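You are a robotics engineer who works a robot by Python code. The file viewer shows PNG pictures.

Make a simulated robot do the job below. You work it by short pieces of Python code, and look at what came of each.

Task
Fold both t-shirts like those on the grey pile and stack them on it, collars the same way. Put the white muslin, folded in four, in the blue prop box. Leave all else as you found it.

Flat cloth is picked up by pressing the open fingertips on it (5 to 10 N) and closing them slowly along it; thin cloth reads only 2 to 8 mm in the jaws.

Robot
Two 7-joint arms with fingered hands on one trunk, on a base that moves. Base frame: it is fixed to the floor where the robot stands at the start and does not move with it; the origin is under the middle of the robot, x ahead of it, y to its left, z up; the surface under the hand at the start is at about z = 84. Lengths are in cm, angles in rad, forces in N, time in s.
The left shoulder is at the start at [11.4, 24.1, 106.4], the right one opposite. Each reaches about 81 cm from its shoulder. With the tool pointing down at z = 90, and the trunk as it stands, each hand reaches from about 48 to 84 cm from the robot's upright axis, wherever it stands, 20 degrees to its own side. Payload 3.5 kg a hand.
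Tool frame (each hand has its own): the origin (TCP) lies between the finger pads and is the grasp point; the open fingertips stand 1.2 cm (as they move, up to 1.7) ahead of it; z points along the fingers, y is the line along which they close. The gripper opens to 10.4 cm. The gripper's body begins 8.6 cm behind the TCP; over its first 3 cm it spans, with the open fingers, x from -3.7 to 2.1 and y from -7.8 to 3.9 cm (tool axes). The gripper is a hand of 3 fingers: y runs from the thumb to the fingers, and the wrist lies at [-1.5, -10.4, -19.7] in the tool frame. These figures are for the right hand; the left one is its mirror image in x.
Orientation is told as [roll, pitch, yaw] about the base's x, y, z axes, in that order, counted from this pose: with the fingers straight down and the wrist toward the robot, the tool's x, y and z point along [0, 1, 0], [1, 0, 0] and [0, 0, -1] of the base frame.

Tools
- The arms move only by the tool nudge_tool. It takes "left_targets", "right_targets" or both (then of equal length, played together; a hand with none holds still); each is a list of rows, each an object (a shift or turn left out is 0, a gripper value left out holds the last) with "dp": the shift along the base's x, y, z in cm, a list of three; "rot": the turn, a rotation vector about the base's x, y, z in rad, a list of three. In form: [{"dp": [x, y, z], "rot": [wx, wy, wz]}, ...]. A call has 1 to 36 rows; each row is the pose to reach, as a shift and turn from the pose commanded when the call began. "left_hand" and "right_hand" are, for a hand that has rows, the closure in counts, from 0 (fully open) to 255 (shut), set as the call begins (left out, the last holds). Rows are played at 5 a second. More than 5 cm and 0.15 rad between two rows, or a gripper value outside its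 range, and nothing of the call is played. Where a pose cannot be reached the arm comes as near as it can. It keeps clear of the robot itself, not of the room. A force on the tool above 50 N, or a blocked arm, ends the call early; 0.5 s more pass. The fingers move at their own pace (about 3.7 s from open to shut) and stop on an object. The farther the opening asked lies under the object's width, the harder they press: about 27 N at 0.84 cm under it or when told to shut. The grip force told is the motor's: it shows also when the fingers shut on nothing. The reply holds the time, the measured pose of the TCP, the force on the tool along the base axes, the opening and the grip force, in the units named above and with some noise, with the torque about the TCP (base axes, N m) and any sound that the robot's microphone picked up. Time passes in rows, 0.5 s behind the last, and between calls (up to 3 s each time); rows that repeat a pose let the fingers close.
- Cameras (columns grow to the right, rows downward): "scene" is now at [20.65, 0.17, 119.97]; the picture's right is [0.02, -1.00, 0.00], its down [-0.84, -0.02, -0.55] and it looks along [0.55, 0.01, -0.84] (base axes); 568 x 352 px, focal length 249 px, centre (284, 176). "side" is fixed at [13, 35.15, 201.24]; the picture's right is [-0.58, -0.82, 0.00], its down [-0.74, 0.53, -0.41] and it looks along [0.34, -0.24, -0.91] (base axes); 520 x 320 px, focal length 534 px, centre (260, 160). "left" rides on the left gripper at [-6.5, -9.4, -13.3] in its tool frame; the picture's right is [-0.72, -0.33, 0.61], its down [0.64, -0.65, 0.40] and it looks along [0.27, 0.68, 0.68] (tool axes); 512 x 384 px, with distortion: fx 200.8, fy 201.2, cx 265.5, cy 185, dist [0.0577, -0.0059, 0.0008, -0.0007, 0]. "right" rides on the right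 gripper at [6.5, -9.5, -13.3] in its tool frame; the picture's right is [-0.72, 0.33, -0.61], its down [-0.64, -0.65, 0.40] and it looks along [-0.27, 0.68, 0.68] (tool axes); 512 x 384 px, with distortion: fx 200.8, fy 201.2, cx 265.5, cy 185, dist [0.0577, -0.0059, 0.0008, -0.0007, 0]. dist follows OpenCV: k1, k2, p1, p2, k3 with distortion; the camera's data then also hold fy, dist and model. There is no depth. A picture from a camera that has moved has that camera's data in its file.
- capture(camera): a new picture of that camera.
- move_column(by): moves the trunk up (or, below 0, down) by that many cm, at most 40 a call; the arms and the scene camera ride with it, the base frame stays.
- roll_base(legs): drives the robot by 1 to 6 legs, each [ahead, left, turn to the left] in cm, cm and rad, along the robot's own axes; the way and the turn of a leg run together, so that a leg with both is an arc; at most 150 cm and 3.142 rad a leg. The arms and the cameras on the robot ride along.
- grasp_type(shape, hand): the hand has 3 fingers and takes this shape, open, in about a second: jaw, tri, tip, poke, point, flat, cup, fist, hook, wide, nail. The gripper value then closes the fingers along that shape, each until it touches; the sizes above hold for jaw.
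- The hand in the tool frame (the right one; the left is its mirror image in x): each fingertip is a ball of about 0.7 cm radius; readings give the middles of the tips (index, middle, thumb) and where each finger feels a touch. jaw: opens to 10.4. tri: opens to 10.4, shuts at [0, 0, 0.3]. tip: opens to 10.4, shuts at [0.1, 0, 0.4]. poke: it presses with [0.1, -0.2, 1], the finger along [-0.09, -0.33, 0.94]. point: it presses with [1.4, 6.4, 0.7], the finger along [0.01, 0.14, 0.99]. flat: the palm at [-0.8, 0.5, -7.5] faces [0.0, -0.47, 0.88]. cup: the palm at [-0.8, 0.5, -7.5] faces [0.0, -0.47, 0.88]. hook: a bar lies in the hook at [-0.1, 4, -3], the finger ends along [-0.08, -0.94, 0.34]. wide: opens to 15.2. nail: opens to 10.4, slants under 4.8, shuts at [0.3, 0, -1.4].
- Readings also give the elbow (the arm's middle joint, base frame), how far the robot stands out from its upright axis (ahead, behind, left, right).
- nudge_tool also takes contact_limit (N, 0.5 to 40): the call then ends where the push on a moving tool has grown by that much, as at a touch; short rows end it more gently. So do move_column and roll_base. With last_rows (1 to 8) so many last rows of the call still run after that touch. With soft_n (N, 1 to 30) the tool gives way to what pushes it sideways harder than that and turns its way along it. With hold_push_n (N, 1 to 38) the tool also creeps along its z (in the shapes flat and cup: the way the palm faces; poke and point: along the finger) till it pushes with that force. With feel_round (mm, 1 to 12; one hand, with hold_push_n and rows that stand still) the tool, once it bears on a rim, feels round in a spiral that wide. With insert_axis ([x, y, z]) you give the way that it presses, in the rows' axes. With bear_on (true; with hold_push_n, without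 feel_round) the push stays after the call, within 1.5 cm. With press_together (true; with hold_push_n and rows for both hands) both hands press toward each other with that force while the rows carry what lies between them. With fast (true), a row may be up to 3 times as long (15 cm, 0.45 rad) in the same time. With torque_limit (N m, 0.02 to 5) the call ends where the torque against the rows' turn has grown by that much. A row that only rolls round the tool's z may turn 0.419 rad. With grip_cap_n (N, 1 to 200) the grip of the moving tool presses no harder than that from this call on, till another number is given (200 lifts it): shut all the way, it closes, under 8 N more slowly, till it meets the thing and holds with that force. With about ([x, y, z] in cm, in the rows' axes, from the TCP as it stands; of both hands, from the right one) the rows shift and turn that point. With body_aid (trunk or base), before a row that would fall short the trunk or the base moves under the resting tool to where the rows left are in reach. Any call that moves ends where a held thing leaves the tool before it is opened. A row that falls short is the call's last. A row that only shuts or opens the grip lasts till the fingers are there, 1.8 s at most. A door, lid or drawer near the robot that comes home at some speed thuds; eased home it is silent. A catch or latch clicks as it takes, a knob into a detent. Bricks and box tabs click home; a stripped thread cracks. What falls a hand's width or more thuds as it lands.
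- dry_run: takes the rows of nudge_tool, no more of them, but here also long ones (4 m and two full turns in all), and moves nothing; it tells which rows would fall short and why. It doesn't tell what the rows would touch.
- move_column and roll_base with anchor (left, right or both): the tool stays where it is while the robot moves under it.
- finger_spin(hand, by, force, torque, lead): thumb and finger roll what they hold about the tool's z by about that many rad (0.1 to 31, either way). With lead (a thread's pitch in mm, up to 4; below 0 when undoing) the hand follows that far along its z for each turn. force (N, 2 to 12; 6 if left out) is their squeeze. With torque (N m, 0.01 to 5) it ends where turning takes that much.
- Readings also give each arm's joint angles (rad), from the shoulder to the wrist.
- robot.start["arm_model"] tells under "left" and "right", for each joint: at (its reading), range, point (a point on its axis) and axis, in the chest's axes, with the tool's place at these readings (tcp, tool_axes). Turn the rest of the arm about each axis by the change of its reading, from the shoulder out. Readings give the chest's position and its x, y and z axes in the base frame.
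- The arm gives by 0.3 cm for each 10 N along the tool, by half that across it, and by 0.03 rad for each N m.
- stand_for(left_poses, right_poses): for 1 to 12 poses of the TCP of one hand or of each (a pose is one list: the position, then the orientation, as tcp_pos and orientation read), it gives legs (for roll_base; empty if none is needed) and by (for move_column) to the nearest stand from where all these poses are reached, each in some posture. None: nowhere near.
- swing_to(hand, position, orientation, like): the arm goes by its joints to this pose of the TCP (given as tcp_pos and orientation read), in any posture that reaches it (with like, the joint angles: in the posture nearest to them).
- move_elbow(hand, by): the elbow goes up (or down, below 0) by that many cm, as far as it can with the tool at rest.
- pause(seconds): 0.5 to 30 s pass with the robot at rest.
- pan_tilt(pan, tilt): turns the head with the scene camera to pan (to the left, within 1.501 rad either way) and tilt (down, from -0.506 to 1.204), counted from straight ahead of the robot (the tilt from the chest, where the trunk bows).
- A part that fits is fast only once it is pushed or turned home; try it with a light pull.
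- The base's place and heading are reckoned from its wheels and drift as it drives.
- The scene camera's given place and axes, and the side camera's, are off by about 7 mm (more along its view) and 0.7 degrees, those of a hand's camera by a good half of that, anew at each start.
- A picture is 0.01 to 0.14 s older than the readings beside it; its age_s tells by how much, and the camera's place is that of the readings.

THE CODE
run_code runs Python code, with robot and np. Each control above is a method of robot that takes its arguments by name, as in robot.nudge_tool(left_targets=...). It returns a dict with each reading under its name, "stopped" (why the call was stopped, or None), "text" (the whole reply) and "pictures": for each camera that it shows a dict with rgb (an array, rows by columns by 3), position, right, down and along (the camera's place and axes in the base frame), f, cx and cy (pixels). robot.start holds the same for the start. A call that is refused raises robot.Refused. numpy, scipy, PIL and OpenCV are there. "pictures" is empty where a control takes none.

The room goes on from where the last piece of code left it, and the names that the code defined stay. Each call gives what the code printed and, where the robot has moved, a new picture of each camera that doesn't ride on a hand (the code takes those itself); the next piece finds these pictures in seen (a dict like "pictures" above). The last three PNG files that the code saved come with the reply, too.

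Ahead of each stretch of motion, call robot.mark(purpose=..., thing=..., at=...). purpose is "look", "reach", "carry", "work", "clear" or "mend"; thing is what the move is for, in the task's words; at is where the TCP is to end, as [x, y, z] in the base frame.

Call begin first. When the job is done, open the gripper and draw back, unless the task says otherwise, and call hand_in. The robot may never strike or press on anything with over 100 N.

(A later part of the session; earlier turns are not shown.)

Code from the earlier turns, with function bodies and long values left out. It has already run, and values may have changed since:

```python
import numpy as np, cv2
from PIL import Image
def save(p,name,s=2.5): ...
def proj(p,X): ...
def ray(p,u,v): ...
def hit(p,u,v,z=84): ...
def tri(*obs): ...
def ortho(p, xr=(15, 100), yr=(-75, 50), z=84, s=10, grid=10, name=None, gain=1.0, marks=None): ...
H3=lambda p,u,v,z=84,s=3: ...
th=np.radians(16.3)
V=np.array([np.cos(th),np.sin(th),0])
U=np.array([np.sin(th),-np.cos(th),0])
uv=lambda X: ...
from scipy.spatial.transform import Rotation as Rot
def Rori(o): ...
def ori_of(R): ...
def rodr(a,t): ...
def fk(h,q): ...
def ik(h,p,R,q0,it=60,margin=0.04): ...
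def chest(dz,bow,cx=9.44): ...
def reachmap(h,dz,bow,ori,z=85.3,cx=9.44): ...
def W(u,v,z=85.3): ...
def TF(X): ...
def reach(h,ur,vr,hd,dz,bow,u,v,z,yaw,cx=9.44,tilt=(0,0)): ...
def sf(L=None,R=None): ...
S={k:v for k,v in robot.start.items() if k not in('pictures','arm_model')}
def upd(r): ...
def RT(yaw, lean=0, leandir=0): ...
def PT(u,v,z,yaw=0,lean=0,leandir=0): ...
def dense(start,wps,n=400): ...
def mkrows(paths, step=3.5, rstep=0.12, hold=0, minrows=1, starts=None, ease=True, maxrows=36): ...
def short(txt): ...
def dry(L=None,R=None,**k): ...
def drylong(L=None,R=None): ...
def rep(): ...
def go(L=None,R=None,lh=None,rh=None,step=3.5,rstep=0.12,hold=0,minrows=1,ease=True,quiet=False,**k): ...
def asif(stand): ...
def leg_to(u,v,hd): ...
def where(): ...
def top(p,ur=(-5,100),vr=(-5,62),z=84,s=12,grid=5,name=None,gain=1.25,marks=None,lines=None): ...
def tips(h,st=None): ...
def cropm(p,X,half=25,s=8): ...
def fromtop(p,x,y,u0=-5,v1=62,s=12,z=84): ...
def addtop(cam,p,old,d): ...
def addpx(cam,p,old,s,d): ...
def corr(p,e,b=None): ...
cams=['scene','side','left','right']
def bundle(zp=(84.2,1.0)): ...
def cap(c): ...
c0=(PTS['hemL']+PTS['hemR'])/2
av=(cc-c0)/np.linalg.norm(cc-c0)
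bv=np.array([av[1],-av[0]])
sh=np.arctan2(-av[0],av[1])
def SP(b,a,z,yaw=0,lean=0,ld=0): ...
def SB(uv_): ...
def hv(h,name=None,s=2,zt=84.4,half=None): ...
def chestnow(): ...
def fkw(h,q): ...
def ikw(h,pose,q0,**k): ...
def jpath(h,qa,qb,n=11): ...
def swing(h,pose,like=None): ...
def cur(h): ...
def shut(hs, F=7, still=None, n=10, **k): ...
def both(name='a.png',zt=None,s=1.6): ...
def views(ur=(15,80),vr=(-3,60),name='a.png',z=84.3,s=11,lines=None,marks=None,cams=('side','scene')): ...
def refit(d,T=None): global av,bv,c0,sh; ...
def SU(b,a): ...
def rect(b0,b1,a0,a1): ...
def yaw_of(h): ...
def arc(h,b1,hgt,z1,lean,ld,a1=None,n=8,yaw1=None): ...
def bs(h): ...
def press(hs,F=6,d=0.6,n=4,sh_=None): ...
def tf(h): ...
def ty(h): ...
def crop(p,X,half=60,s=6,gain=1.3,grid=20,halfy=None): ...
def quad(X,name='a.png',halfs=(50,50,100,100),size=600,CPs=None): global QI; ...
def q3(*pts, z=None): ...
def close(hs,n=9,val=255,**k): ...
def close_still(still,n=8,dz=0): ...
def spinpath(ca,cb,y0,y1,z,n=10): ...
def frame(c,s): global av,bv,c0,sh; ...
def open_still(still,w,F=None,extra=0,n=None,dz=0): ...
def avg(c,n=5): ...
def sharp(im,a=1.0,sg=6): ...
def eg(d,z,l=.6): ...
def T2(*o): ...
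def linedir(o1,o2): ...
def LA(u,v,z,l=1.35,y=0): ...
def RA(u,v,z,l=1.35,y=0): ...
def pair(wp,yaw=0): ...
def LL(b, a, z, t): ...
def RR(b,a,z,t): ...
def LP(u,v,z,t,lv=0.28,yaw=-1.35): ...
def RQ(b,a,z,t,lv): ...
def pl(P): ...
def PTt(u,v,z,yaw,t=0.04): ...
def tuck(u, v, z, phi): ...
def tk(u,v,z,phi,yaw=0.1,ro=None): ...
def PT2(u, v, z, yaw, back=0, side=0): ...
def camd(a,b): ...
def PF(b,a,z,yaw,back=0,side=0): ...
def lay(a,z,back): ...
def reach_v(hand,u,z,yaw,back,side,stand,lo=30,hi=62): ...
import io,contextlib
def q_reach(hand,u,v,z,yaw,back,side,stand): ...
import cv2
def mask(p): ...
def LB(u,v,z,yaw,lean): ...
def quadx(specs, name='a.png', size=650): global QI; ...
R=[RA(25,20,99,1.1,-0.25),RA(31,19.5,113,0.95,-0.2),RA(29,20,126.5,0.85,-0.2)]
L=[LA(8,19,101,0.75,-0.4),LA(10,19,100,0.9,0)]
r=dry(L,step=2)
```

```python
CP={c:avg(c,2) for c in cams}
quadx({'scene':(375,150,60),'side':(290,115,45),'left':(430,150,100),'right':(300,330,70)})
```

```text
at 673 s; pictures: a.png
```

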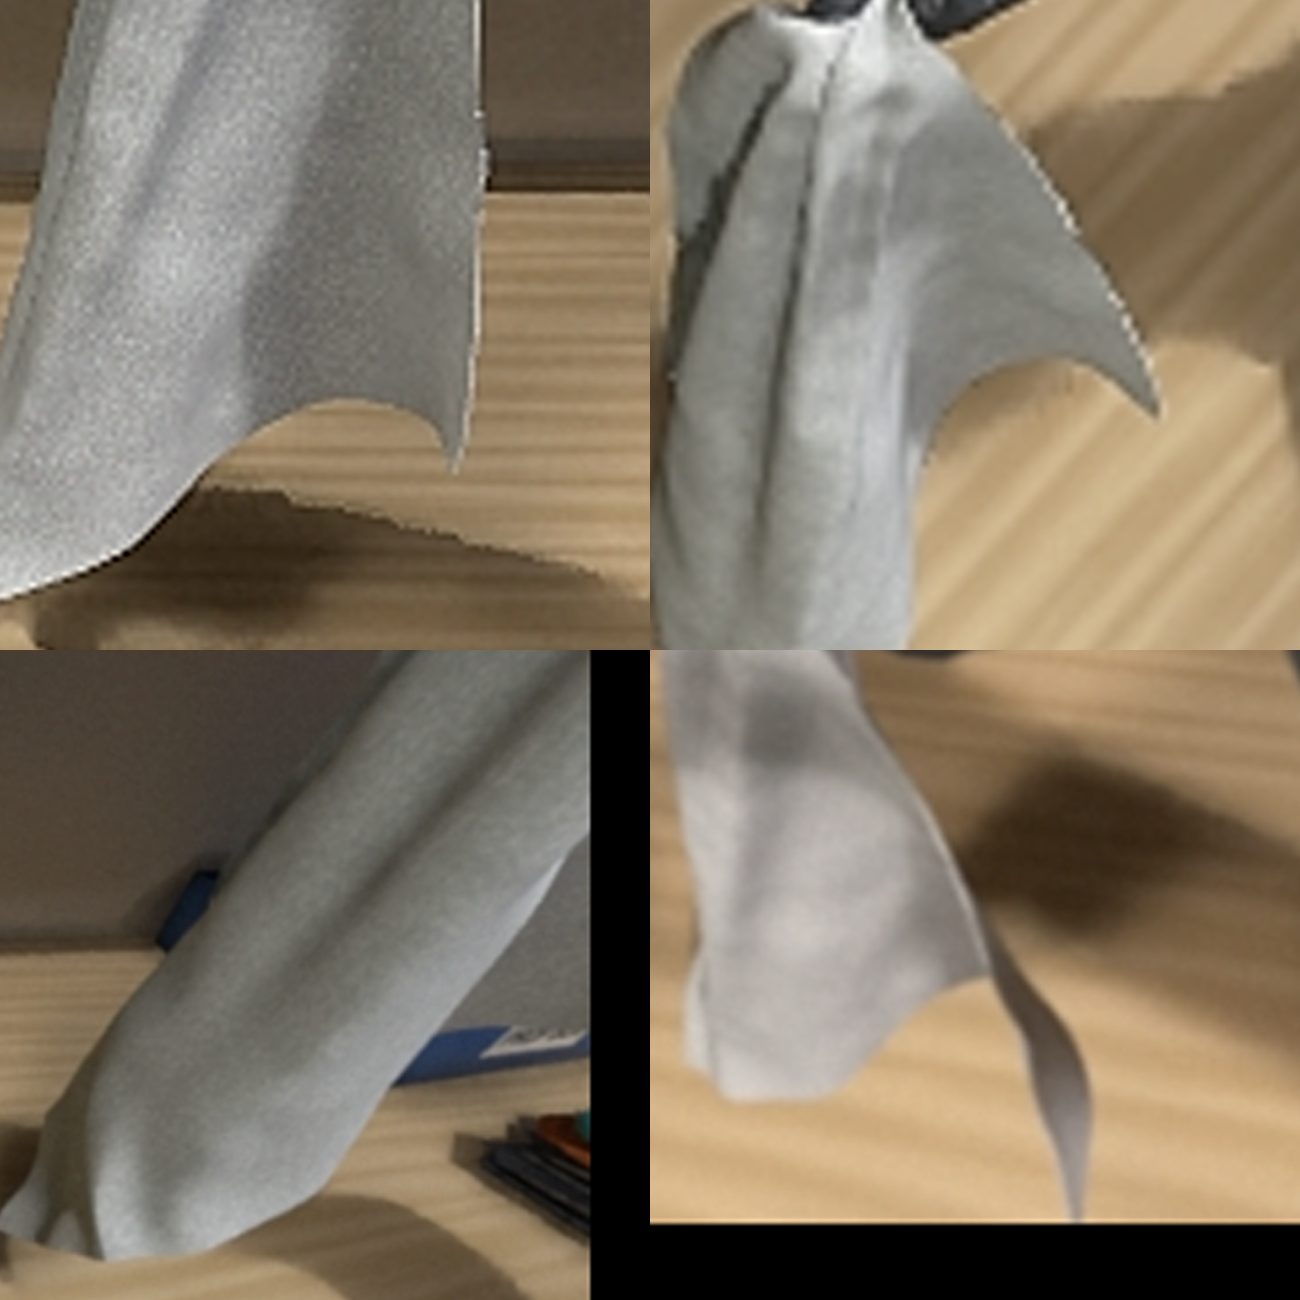

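```python
C1=q3((455,470),(1159,415),(1076,1228));print(C1,q3((455,470),(1159,415)),np.linalg.norm(C1[0]-tf('right')))
print('lower edge',q3((350,399),(1010,355)),q3((420,412),(1085,358)),q3((245,440),(935,430)))
print('upper edge',q3((478,300),(1125,320)),q3((482,150),(1065,215)))
print('bottom',q3((0,1228),z=86),q3((0,1228),z=88),q3((0,1228),z=90))
```

```text
(array([ 34.5,  13.6, 107.3]), array([0.23, 0.37, 0.19])) (array([ 34.7,  13.7, 107. ]), array([0.28, 0.28])) 20.977321313338074
lower edge (array([ 34.1,  18.5, 105.3]), array([0.65, 0.65])) (array([ 35. ,  16.5, 106.5]), array([0.44, 0.44])) (array([ 31.7,  19.2, 103. ]), array([0.77, 0.77]))
upper edge (array([ 34.3,  15.1, 111.5]), array([0.27, 0.27])) (array([ 34.4,  17.5, 114.2]), array([0.35, 0.35]))
bottom [28.4 25.8 86. ] [26.7 24.6 88. ] [24.9 23.4 90. ]
at 673 s; pictures: none, as the robot has not moved
```

```python
R=[RA(28.5,23,126.3,0.85,-0.6),RA(28,25.5,126,0.85,-1.05)]
L=[LA(15,17,104,1.05,0.12),LA(21,16,107.5,1.15,0.25)]
r=dry(L,R,step=2.5,rstep=0.1)
r=drylong(L+[LA(28,18.3,108,1.15,0.25)],R+[R[-1]]);print(r['text'][:300])
for p,Rm in R: print('wrist',TF(p+Rm@np.array([-1.5,-10.4,-19.7])).round(1),'knuckle',TF(p+Rm@np.array([0,4,-8])).round(1),'cam',TF(p+Rm@np.array([6.5,-9.5,-13.3])).round(1))
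```

```text
11 rows: every row is in reach
every row is in reach
every row is in reach
left fingertips at the last pose, as now bent (base frame): [[52.2, 6.1, 108.4], [51.7, 6.7, 106.9], [46.1, 2.9, 107.9]]
right fingertips at the last pose, as now bent (base frame): [[56.8, 7.2, 126.2], [55.4, 6.8, 124.9], [55.9, 7.3, 125.8]]
wrist [ 35.7   5.5 138.2] knuckle [ 35.7  22.9 131.6] cam [ 27.8  11.9 140. ]
wrist [ 26.8   6.6 137.9] knuckle [ 34.5  22.3 131.3] cam [ 22.6  15.8 139.7]
at 673 s; pictures: scene, side
```

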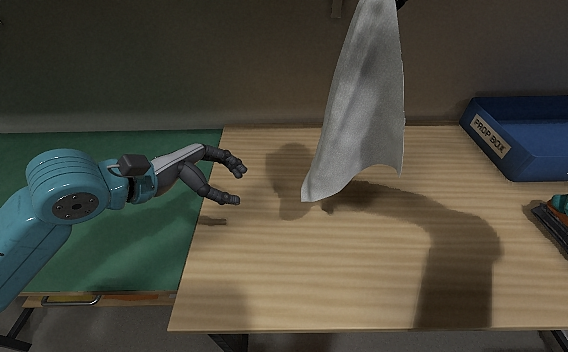

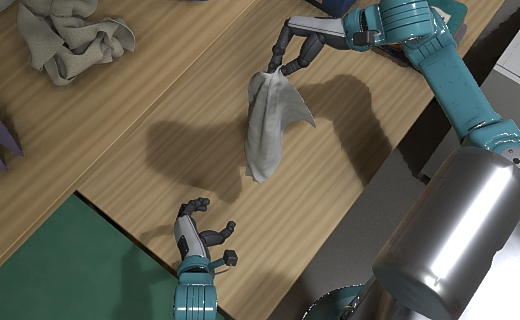

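```python
R=[RA(28.5,23,126.3,0.85,-0.6),RA(28,25,126,0.85,-1.05)]
L=[LA(14.5,17,104,1.05,0.12),LA(19.5,15.3,107,1.15,0.25)]
robot.mark(purpose='reach',thing='white muslin, second corner',at=[float(x) for x in W(28,18,108)])
go(L,R,lh=112,step=2.5,rstep=0.08,hold=2)
CP={c:avg(c,2) for c in cams}
quadx({'scene':(330,130,90),'side':(245,125,60),'left':(300,170,130),'right':(256,270,130)})
```

```text
left uvz [ 17.   16.3 105.6] rpy [-1.1  -0.    0.18] F [1.8, 2.3, -1.0] w 5.71 gF 0.0 q [ 0.67  0.48 -0.55  2.51  0.51 -1.34  1.69] elb [-17.  -5.  93.]
right uvz [ 28.2  24.4 126.1] rpy [ 0.86  0.   -0.89] F [-3.9, -0.8, -2.6] w 0.0 gF 27.2 q [ 2.18  0.54 -1.26  2.02  1.1  -1.86  2.49] elb [ 56.   5. 128.]
t 675.8 stopped None
  > left hand out of reach, approached as far as the arm can: row 10 (row 10: joint 4 at its end (1 is at the shoulder); short by 1.0 cm and 0.035 rad)
  > left joints allow a turn about the tool's z of: [6.283, -1.396]
  > right joints allow a turn about the tool's z of: [0.698, -1.745]
at 678 s; pictures: scene, side, a.png
```

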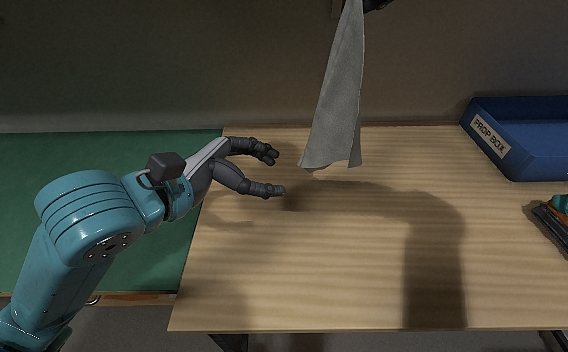

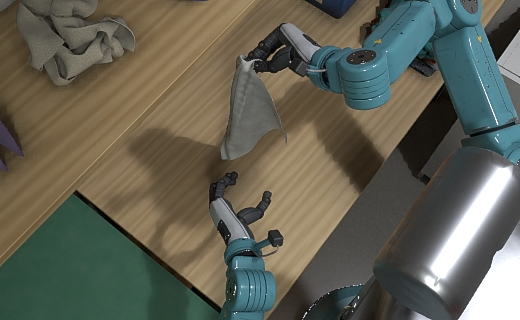

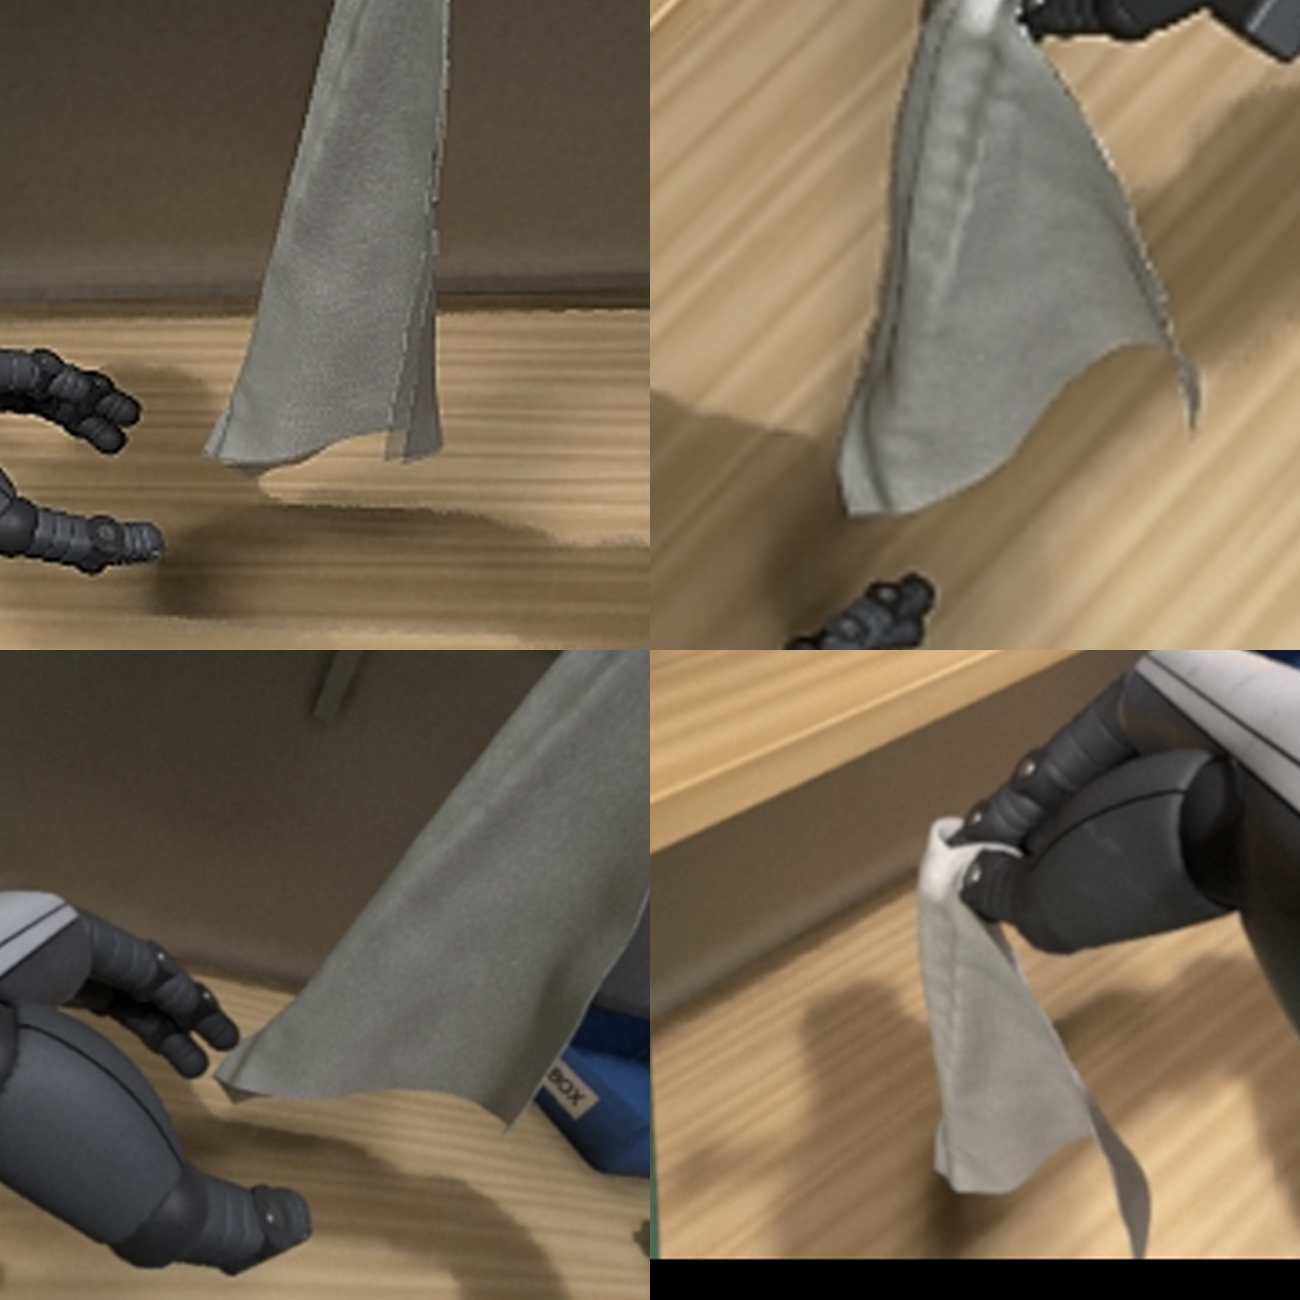

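```python
CP={c:avg(c,3) for c in cams}
quadx({'scene':(350,150,40),'side':(275,130,30),'left':(370,200,60),'right':(300,340,60)})
print(S['left_joint angles'])
```

```text
[0.672, 0.476, -0.553, 2.512, 0.508, -1.342, 1.686]
at 678 s; pictures: a.png
```

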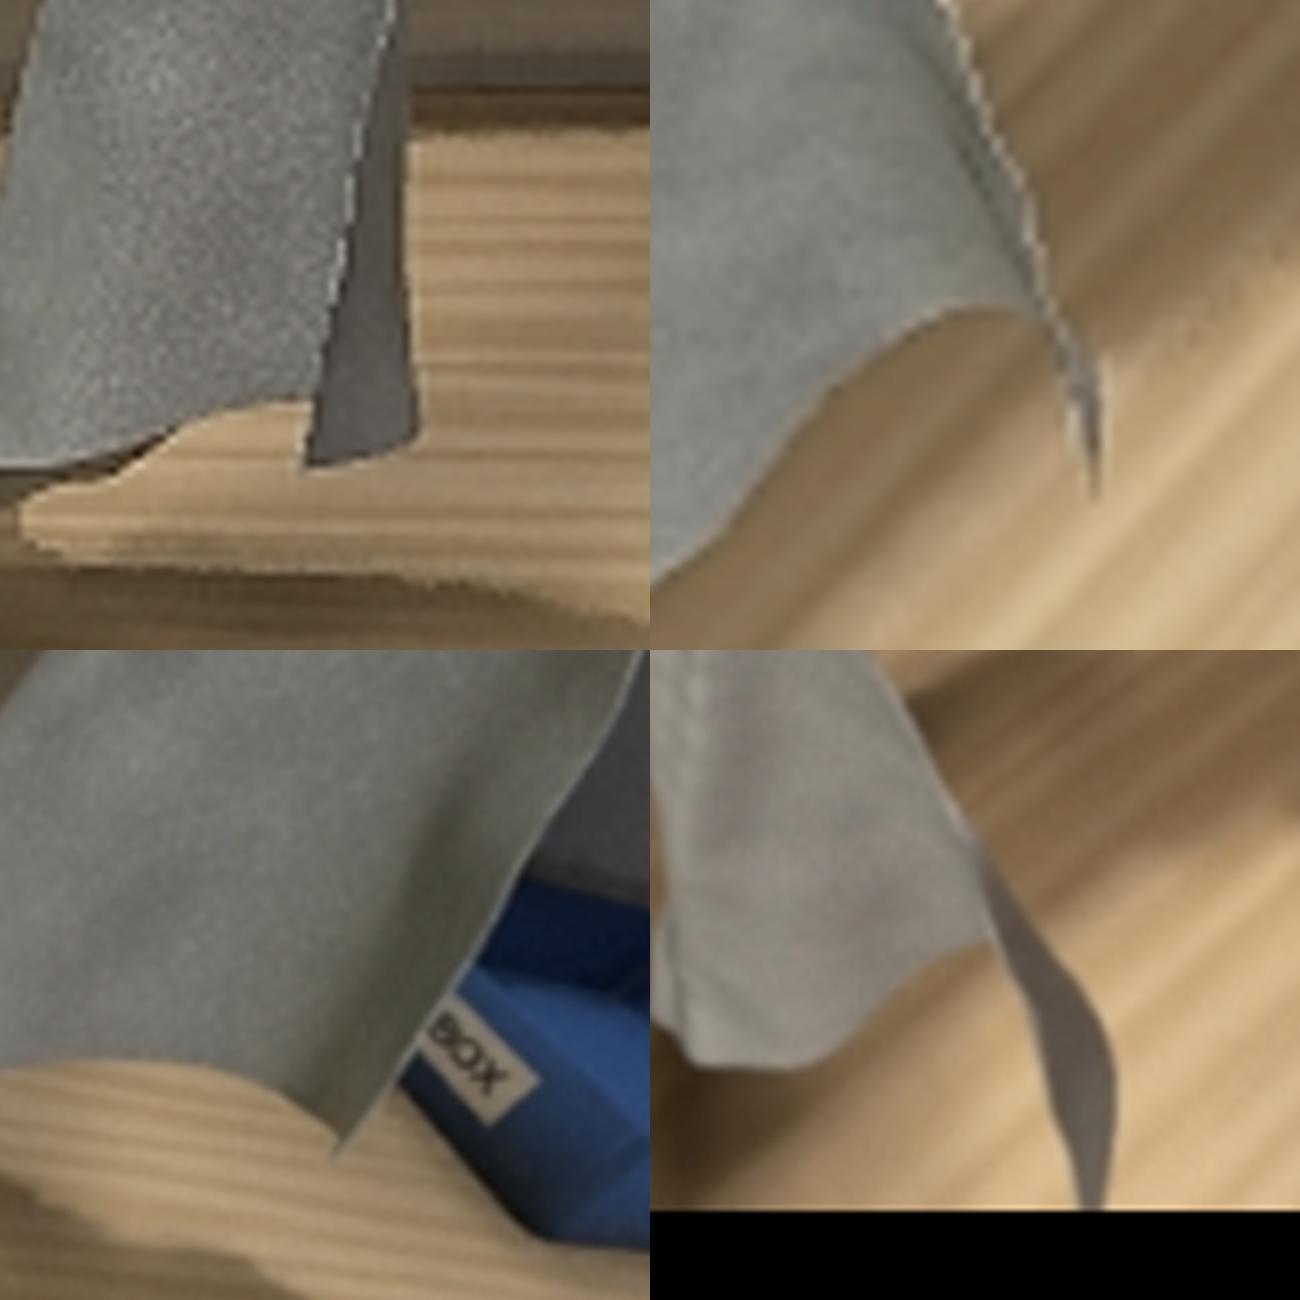

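```python
print('C1',q3((305,466),(1094,500),(332,1160)),q3((305,466),(1094,500)),q3((305,466),(332,1160)))
def edge_pts(ptA,curveB):
    out=[]
    for a in ptA:
        best=None
        for k in range(len(curveB)-1):
            for t in np.linspace(0,1,25):
                b=np.array(curveB[k])*(1-t)+np.array(curveB[k+1])*t
                X,e=q3(a,tuple(b))
                if best is None or e.sum()<best[1]:best=(X,e.sum())
        out.append(best)
    return out
print('lower',edge_pts([(345,462),(385,452),(418,435)],[(345,1135),(290,1102),(230,1072),(160,1060)]))
print('upper',edge_pts([(313,410),(328,330),(345,240)],[(332,1160),(400,1070),(475,960),(545,830),(620,705)]))
```

```text
C1 (array([ 27.9,  15.8, 106.9]), array([0.23, 0.25, 0.09])) (array([ 27.9,  15.7, 107. ]), array([0.23, 0.23])) (array([ 27.6,  15.6, 107. ]), array([0.04, 0.04]))
lower [(array([ 28.4,  16.1, 106.9]), np.float64(0.32)), (array([ 29.4,  16.7, 106.4]), np.float64(0.14)), (array([ 30.4,  17.9, 105.6]), np.float64(0.0))]
upper [(array([ 27.6,  15.7, 108.3]), np.float64(0.02)), (array([ 27.6,  16. , 109.8]), np.float64(0.02)), (array([ 27.7,  16.5, 111.4]), np.float64(0.02))]
at 678 s; pictures: none, as the robot has not moved
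```

```python
L=[LA(23,15.9,107.3,1.22,0.16),LA(28.8,16.7,108.2,1.3,0.25)]
r=dry(L,step=1.8)
if 'every row' in r['text']: go(L,lh=140,step=1.8)
print([TF(t).round(1) for t in tips('left')])
CP={c:avg(c,2) for c in cams}
quadx({'scene':(340,150,60),'side':(265,130,45),'left':(270,180,100),'right':(280,320,90)})
```

```text
9 rows: every row is in reach
left uvz [ 28.8  16.7 108.3] rpy [-1.3  -0.    0.25] F [1.7, 4.2, -0.7] w 4.7 gF 0.0 q [ 0.77  0.15 -0.9   2.34  0.03 -1.3   1.96] elb [-7. -1. 92.]
right uvz [ 28.2  24.4 126.1] rpy [ 0.86  0.   -0.89] F [-3.3, -0.8, -3.5] w 0.0 gF 26.8 q [ 2.17  0.55 -1.25  2.02  1.1  -1.86  2.49] elb [ 56.   5. 128.]
t 680.0 stopped None
  > left joints allow a turn about the tool's z of: [5.934, -1.396]
[array([ 28.6,  19.7, 108.7]), array([ 28.1,  19.6, 107.2]), array([ 29.8,  13.7, 108.1])]
at 680 s; pictures: scene, side, a.png
```

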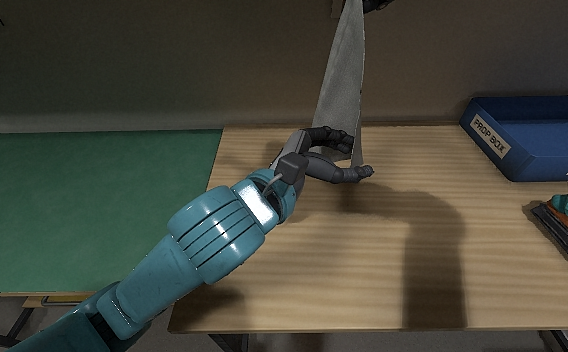

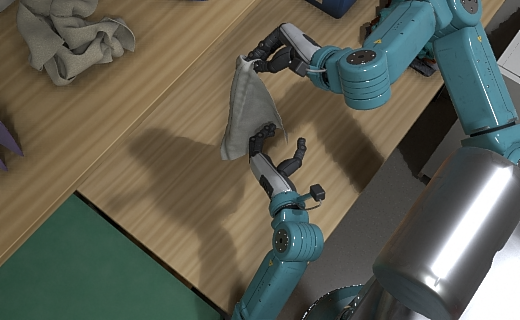

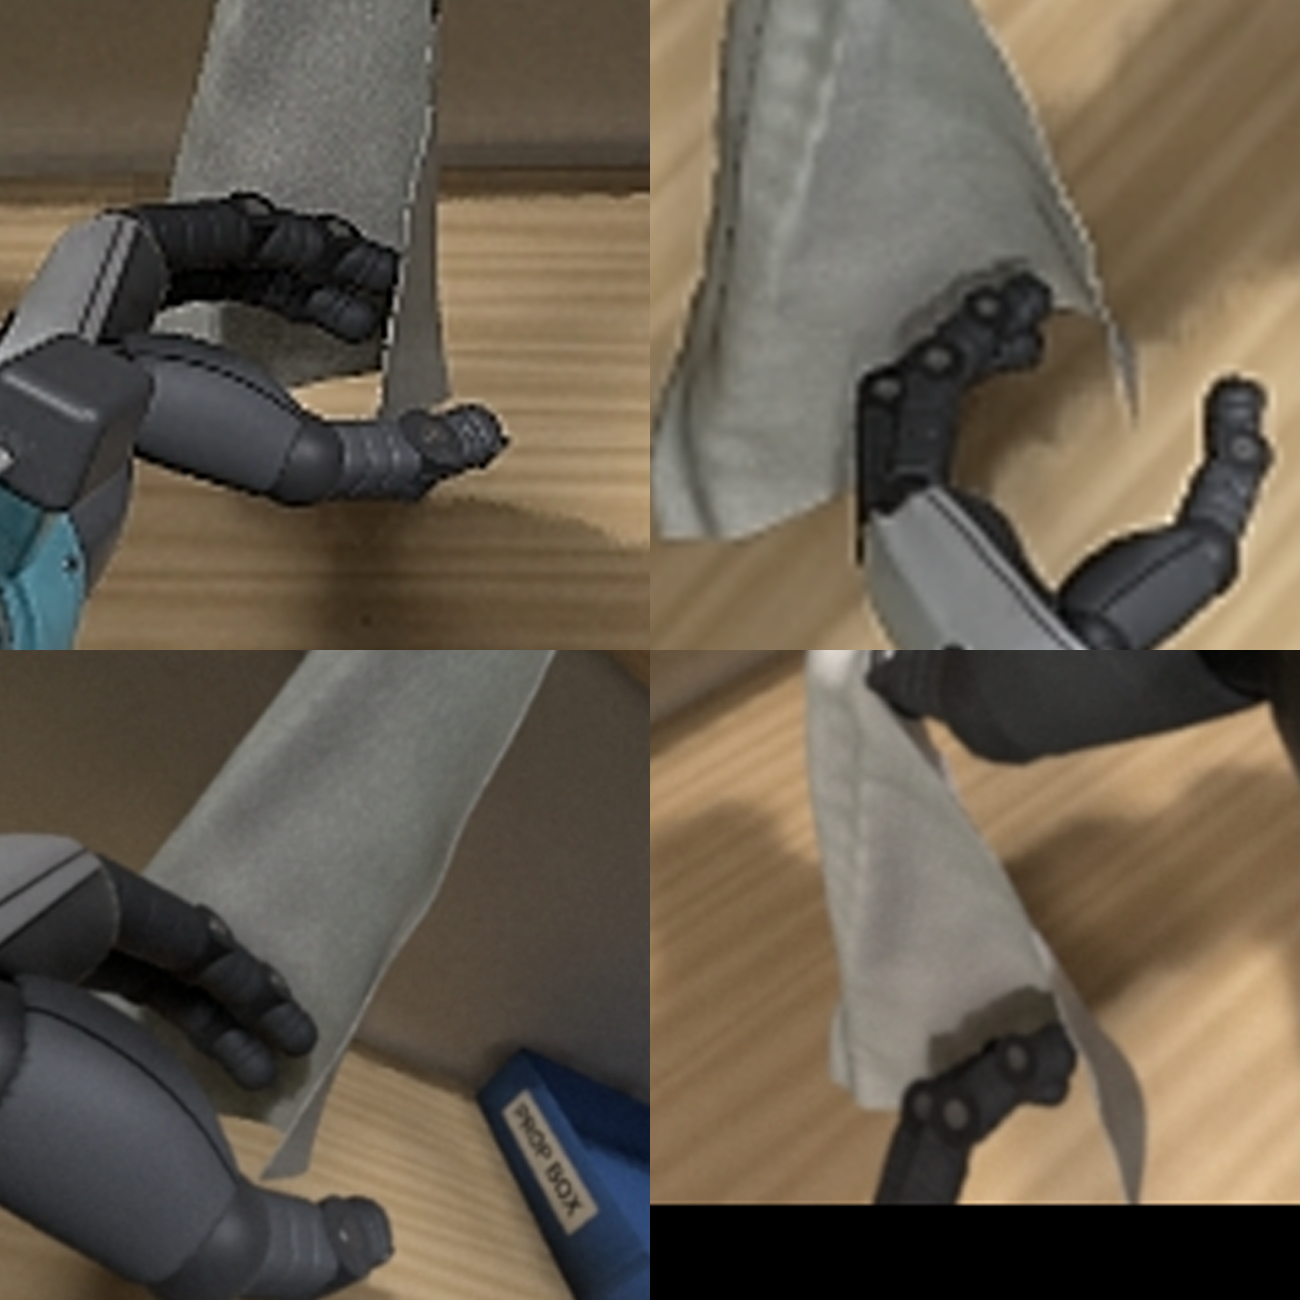

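```python
go(L=[cur('left')],lh=255,minrows=7,hold=2)
def PM(b,a,z,yaw=0,fwd=0,side=0):
    # pose in the current frame: fingers lean along +a by fwd, and toward -b by side
    p=c0+b*bv+a*av
    B=np.array([*(bv[0]*U[:2]+bv[1]*V[:2]),0]);A_=np.array([*(av[0]*U[:2]+av[1]*V[:2]),0])
    Rm=Rot.from_rotvec(B*fwd).as_matrix()@Rot.from_rotvec(A_*side).as_matrix()@Rori([0,0,th+sh+yaw])
    return (W(p[0],p[1],z),Rm)
frame((26,23),0.4)
def pr(a,z,fwd,hw=11.8,side=0.15,toe=0.0): return PM(-hw,a,z,-toe,fwd,-side),PM(hw,a,z,toe,fwd,side)
path=[(LA(21,17.5,112,0.9,0.25),RA(33,24.5,122,0.65,-0.45)),pr(-1,117,0.15,11.3,0.35),pr(-3,113,0.1),pr(6,106,0.2),pr(15,99,0.4),pr(10,96,0.5),pr(2,87,0.55)]
r=drylong([p[0] for p in path],[p[1] for p in path]);print(r['text'][:400])
both('b.png')
```

```text
left uvz [ 28.8  16.7 108.3] rpy [-1.3  -0.    0.25] F [2.1, 3.6, -1.1] w 0.0 gF 26.7 q [ 0.77  0.15 -0.9   2.34  0.03 -1.3   1.96] elb [-7. -1. 92.]
right uvz [ 28.2  24.4 126.1] rpy [ 0.86  0.   -0.89] F [-3.6, -0.9, -3.4] w 0.0 gF 27.2 q [ 2.17  0.55 -1.25  2.02  1.1  -1.86  2.49] elb [ 56.   5. 128.]
t 684.4 stopped None
  > left_mean force: [1.99, 3.96, -0.77]
  > right_mean force: [-3.32, -0.96, -3.48]
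  > left joints allow a turn about the tool's z of: [5.934, -1.396]
every row is in reach
every row is in reach
left fingertips at the last pose, as now bent (base frame): [[47.8, 18.4, 86.9], [47.0, 19.6, 86.7], [46.9, 18.5, 86.5]]
right fingertips at the last pose, as now bent (base frame): [[61.9, 1.2, 86.9], [62.6, -0.5, 86.4], [61.9, 0.3, 86.6]]
at 685 s; pictures: scene, side, b.png
```

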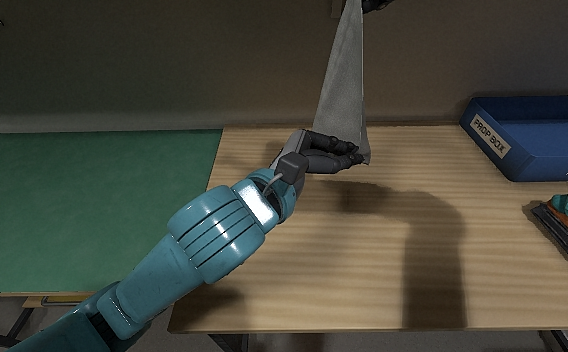

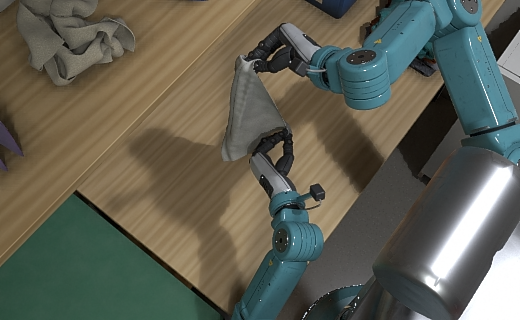

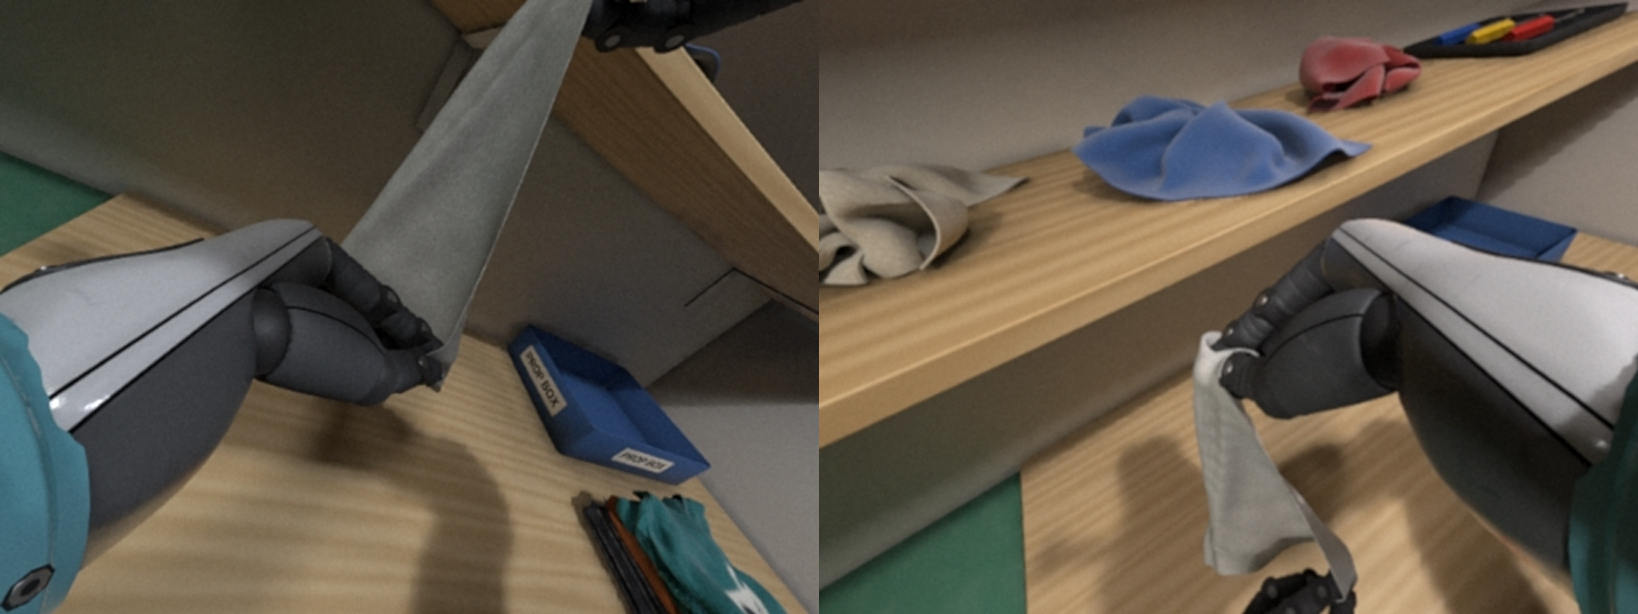

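```python
HP=np.array([[x,y,z] for x in(-3.7,3.7) for (y,z) in((5.5,-7),(4.2,-11.6),(0,-16),(-5,-22),(-8,-26))])
def shelfclear(p):
    Q=np.array([TF(p[0]+p[1]@h) for h in HP])
    d=np.hypot(np.maximum(31-Q[:,1],0),np.maximum(np.maximum(128-Q[:,2],Q[:,2]-131),0));return d.min().round(1)
frame((26,22),0.4)
path=[(LA(21,17.3,112,0.9,0.25),RA(33,23.5,121.5,0.65,-0.45)),pr(-2,116,0.2,11.3,0.35),pr(-3,113,0.15),pr(6,106,0.25),pr(15,99,0.4),pr(10,96,0.5),pr(2,87,0.55)]
print([shelfclear(p[1]) for p in path],[np.linalg.norm(p[0][0]-p[1][0]).round(1) for p in path])
P_=c0+7*av
frame(P_,0.4-np.pi/2)
p2=(PM(-5.5,0,85.3,-0.28,0,-0.15),PM(5.5,0,85.3,0.28,0,0.15));print(camd(*p2))
p2u=(PM(-5.5,0,100,-0.28,0,-0.15),PM(5.5,0,100,0.28,0,0.15))
r=drylong([p[0] for p in path]+[p2u[0],p2[0],p2u[0]],[p[1] for p in path]+[p2u[1],p2[1],p2u[1]]);print(r['text'][:500])
frame((26,22),0.4)
```

```text
[np.float64(3.1), np.float64(2.3), np.float64(4.5), np.float64(6.1), np.float64(9.6), np.float64(16.9), np.float64(29.0)] [np.float64(16.5), np.float64(22.6), np.float64(23.6), np.float64(23.6), np.float64(23.6), np.float64(23.6), np.float64(23.6)]
7.786690571247996
left hand would fall short: row 9 (row 9: the arm is stretched; short by 5.0 cm and 0.0 rad; another posture of the arm reaches the last pose; with body_aid the robot looks for a place from which the rows are in reach)
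left hand would fall short: row 9 (row 9: the arm is stretched; short by 5.0 cm and 0.0 rad; another posture of the arm reaches the last pose; with body_aid the robot looks for a place from which the rows are in reach)
left fingertips at the last pose, as now bent (base frame): [[61.3, 15.3, 99.7], [62.6, 15.8, 99.4], [61.6, 16.2, 99.6]]
right fingertips at the last pose, as now bent (base frame): [[53.9, 9.3, 99.7], [52.3, 8.2, 99.5], [53.0, 9.1, 99.8]]
at 685 s; pictures: scene, side
```

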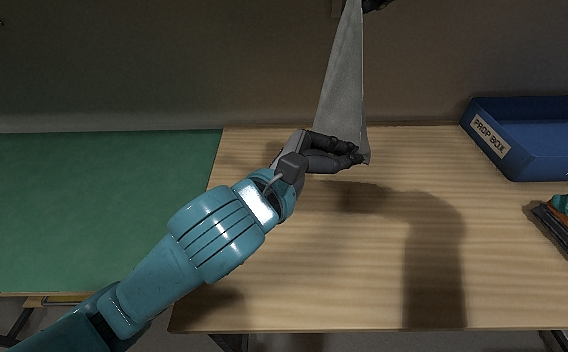

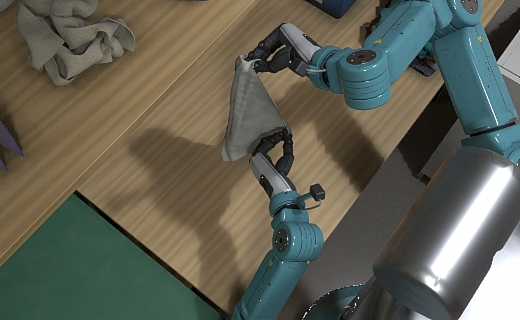

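```python
def test(N,al,stand=None):
    frame(N,al)
    path=[pr(-3,114,0.2,11.3,0.3),pr(-3,112,0.15),pr(6,106,0.25),pr(15,99,0.4),pr(10,96,0.5),pr(2,87,0.55),pr(0,93,0.4)]
    sc=min(shelfclear(p[1]) for p in path)
    P_=c0+7*av
    frame(P_,al-np.pi/2)
    p2=(PM(-5.5,0,85.3,-0.28,0,-0.15),PM(5.5,0,85.3,0.28,0,0.15))
    p2u=(PM(-5.5,0,101,-0.28,0,-0.15),PM(5.5,0,101,0.28,0,0.15))
    with contextlib.redirect_stdout(io.StringIO()):
        r=drylong([p[0] for p in path]+[p2u[0],p2[0],p2u[0]],[p[1] for p in path]+[p2u[1],p2[1],p2u[1]])
    print(N,al,sc,r['text'][:150].replace('\n',' '))
for N,al in [((26,22),0.7),((26,19),0.7),((24,19),0.55),((22,20),0.7),((28,17),0.5),((22,17),0.4),((24,22),0.85)]: test(N,al)
```

```text
(26, 22) 0.7 0.9 every row is in reach left fingertips at the last pose, as now bent (base frame): [[58.7, 17.7, 100.7], [59.8, 18.6, 100.4], [58.7, 18.6, 100.6]] righ
(26, 19) 0.7 3.5 left hand would fall short: row 6, 7, 8 (row 6: joint 6, 7 at its end (1 is at the shoulder); short by 3.7 cm and 0.017 rad; another posture of the ar
(24, 19) 0.55 4.6 left hand would fall short: row 7, 8 (row 7: the arm would meet the robot's body; short by 5.7 cm and 0.14 rad; another posture of the arm reaches the
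(22, 20) 0.7 2.8 left hand would fall short: row 6, 7 (row 6: joint 6, 7 at its end (1 is at the shoulder); short by 3.8 cm and 0.017 rad; another posture of the arm r
(28, 17) 0.5 6.9 left hand would fall short: row 6, 7, 8 (row 6: the arm would meet the robot's body; short by 3.1 cm and 0.017 rad; another posture of the arm reaches
(22, 17) 0.4 8.4 left hand would fall short: row 7, 8 (row 7: the arm would meet the robot's body; short by 6.2 cm and 0.157 rad; another posture of the arm reaches th
(24, 22) 0.85 0.0 left hand would fall short: row 6, 7 (row 6: joint 6, 7 at its end (1 is at the shoulder); short by 4.1 cm and 0.017 rad; another posture of the arm r
at 685 s; pictures: scene, side
```

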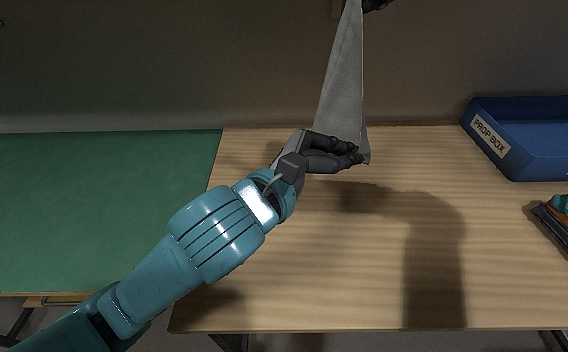

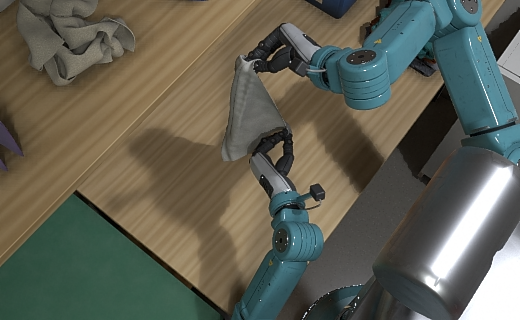

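```python
def test2(N,al,st1,st2):
    frame(N,al)
    path=[pr(-3,115,0.2,11.3,0.3),pr(-3,112,0.15),pr(6,106,0.25),pr(15,99,0.4),pr(10,96,0.5),pr(2,87,0.55),pr(-1,93,0.4)]
    sc=min(shelfclear(p[1]) for p in path),min(shelfclear(p[0]) for p in path)
    P_=c0+7*av
    frame(P_,al+np.pi/2)
    p2=(PM(-5.5,0,85.3,-0.28,0,-0.15),PM(5.5,0,85.3,0.28,0,0.15))
    p2u=(PM(-5.5,0,101,-0.28,0,-0.15),PM(5.5,0,101,0.28,0,0.15))
    f1,f2=asif(st1),asif(st2)
    with contextlib.redirect_stdout(io.StringIO()):
        r=drylong(f1([p[0] for p in path])+f2([p2u[0],p2[0],p2u[0]]),f1([p[1] for p in path])+f2([p2u[1],p2[1],p2u[1]]))
    print(N,al,sc,r['text'][:200].replace('\n',' '))
test2((31.5,19),-0.55,(19,-27.5,-0.3),(52,-27.5,0.3))
test2((32.5,19),-0.55,(19,-29,-0.35),(52,-27.5,0.3))
test2((33,18),-0.5,(19,-30,-0.35),(52,-27.5,0.35))
```

```text
(31.5, 19) -0.55 (np.float64(14.5), np.float64(4.0)) every row is in reach left fingertips at the last pose, as now bent (base frame): [[51.2, 19.6, 100.7], [50.2, 20.7, 100.4], [50.2, 19.6, 100.6]] right fingertips at the last pose, as now bent (base f
(32.5, 19) -0.55 (np.float64(14.5), np.float64(4.0)) every row is in reach left fingertips at the last pose, as now bent (base frame): [[51.2, 18.6, 100.7], [50.2, 19.7, 100.4], [50.2, 18.6, 100.6]] right fingertips at the last pose, as now bent (base f
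(33, 18) -0.5 (np.float64(14.8), np.float64(5.5)) every row is in reach left fingertips at the last pose, as now bent (base frame): [[51.1, 15.8, 100.7], [50.1, 16.9, 100.4], [50.1, 15.8, 100.6]] right fingertips at the last pose, as now bent (base f
at 685 s; pictures: scene, side
```

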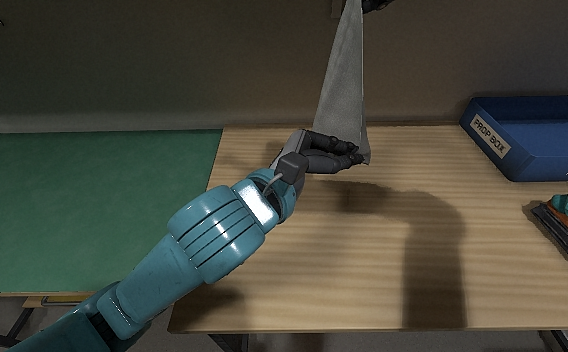

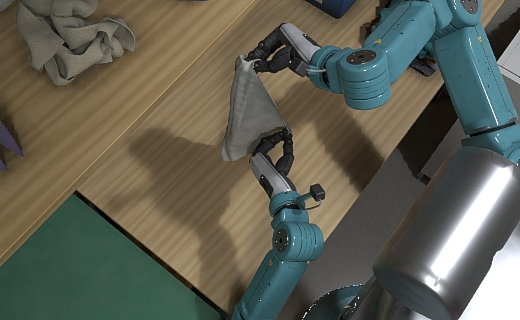

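```python
st1=(19,-29,-0.35)
frame((33,18.5),-0.55)
f=asif(st1)
end=pr(-3,116.5,0.2,11.3,0.3)
eL,eR=f([end[0]])[0],f([end[1]])[0]
print(TF(eL[0]).round(1),TF(eR[0]).round(1),shelfclear(eL),shelfclear(eR))
L=[LA(21,18.5,110,1.05,0.2),LA(14,21,114,0.65,0.0),eL]
R=[RA(31,22.5,123.5,0.75,-0.6),RA(32.5,19,119.5,0.5,-0.35),eR]
print([np.linalg.norm(a[0]-b[0]).round(1) for a,b in zip(L,R)])
r=dry(L,R,step=2.5,rstep=0.1)
if 'every row' in r['text']:
    robot.mark(purpose='work',thing='white muslin, spreading it',at=[float(x) for x in eL[0]])
    go(L,R,step=2.5,rstep=0.1)
CP={c:avg(c,2) for c in cams}
quadx({'scene':(284,150,150),'side':(250,170,90),'left':(256,192,200),'right':(256,192,200)})
```

```text
[  4.   21.1 116.5] [ 26.2  16.7 116.5] 6.5 10.6
[np.float64(17.3), np.float64(19.4), np.float64(22.6)]
15 rows: every row is in reach
left uvz [  4.   21.1 116.4] rpy [-0.3 -0.2 -0.2] F [10.8, 10.7, 2.3] w 0.0 gF 26.9 q [ 1.44  0.72 -0.54  2.13  1.2  -1.7   0.96] elb [-24.   3. 112.]
right uvz [ 26.2  16.8 116.5] rpy [ 0.3 -0.2 -0.2] F [-1.5, 0.4, -1.1] w 0.0 gF 27.1 q [ 2.11  0.6  -1.29  2.27  1.23 -1.74  1.89] elb [ 58.   5. 127.]
t 688.7 stopped None
  > left joints allow a turn about the tool's z of: [3.491, -2.793]
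  > right joints allow a turn about the tool's z of: [2.094, -4.538]
at 692 s; pictures: scene, side, a.png
```

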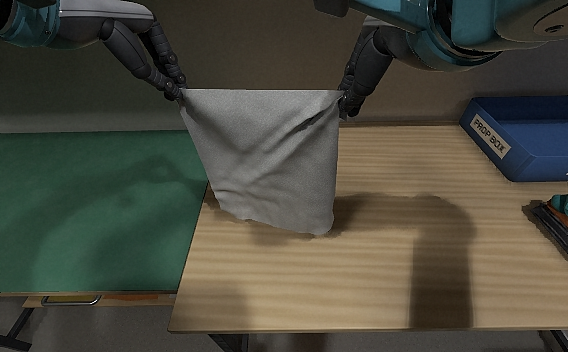

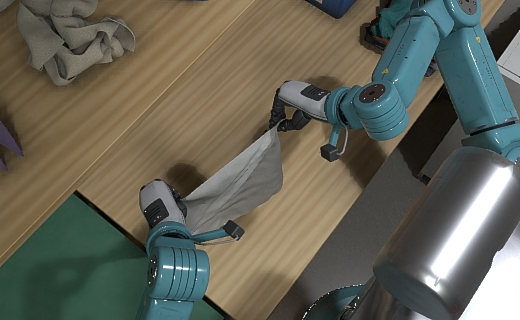

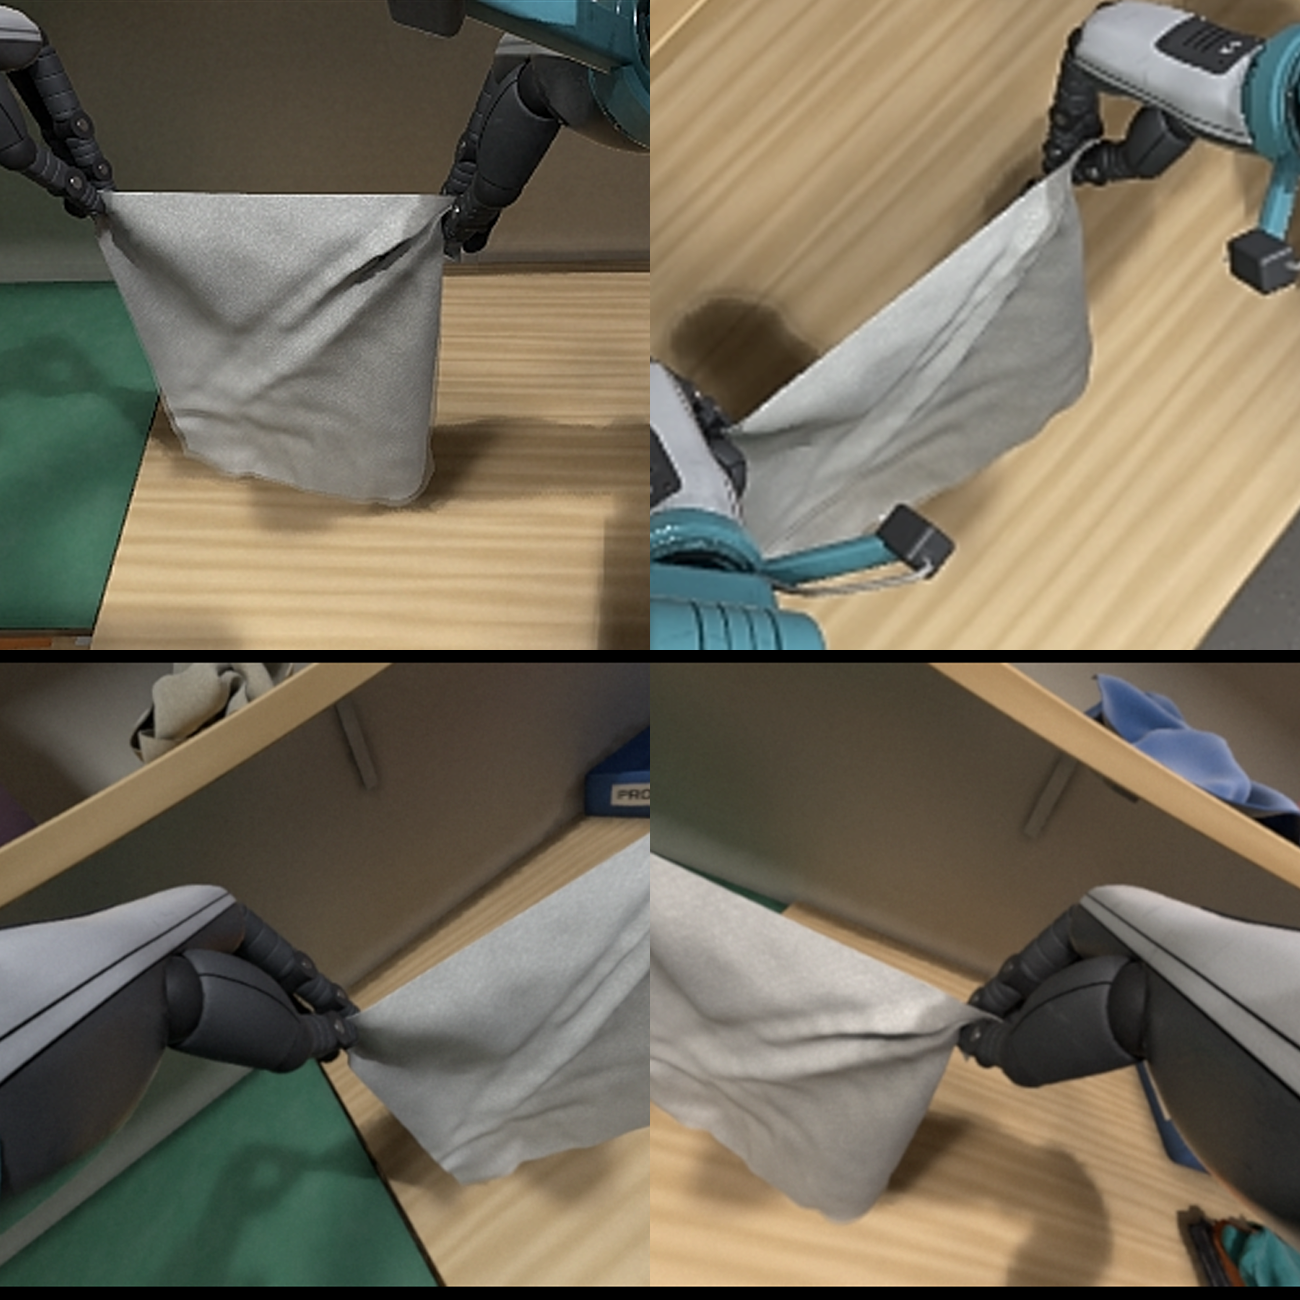

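```python
r=upd(robot.pause(seconds=0.5));rep();print(S['left_wrist_torque'],S['right_wrist_torque'])
p=cap('side');Image.fromarray(cv2.resize(p['rgb'],None,fx=2.4,fy=2.4,interpolation=cv2.INTER_CUBIC)).save('a.png')
```

```text
left uvz [  4.   21.1 116.4] rpy [-0.3  -0.19 -0.19] F [1.9, 0.2, -0.3] w 0.0 gF 27.0 q [ 1.44  0.72 -0.54  2.13  1.2  -1.7   0.96] elb [-24.   3. 112.]
right uvz [ 26.2  16.8 116.5] rpy [ 0.3 -0.2 -0.2] F [-1.9, 0.2, -0.4] w 0.0 gF 26.8 q [ 2.11  0.6  -1.29  2.27  1.23 -1.74  1.89] elb [ 58.   5. 127.]
t 692.4 stopped None
  > left_mean force: [1.88, -0.02, -0.29]
  > right_mean force: [-2.04, 0.07, -0.53]
[-0.06, 0.16, -0.1] [0.03, -0.2, -0.09]
at 693 s; pictures: scene, side, a.png
```

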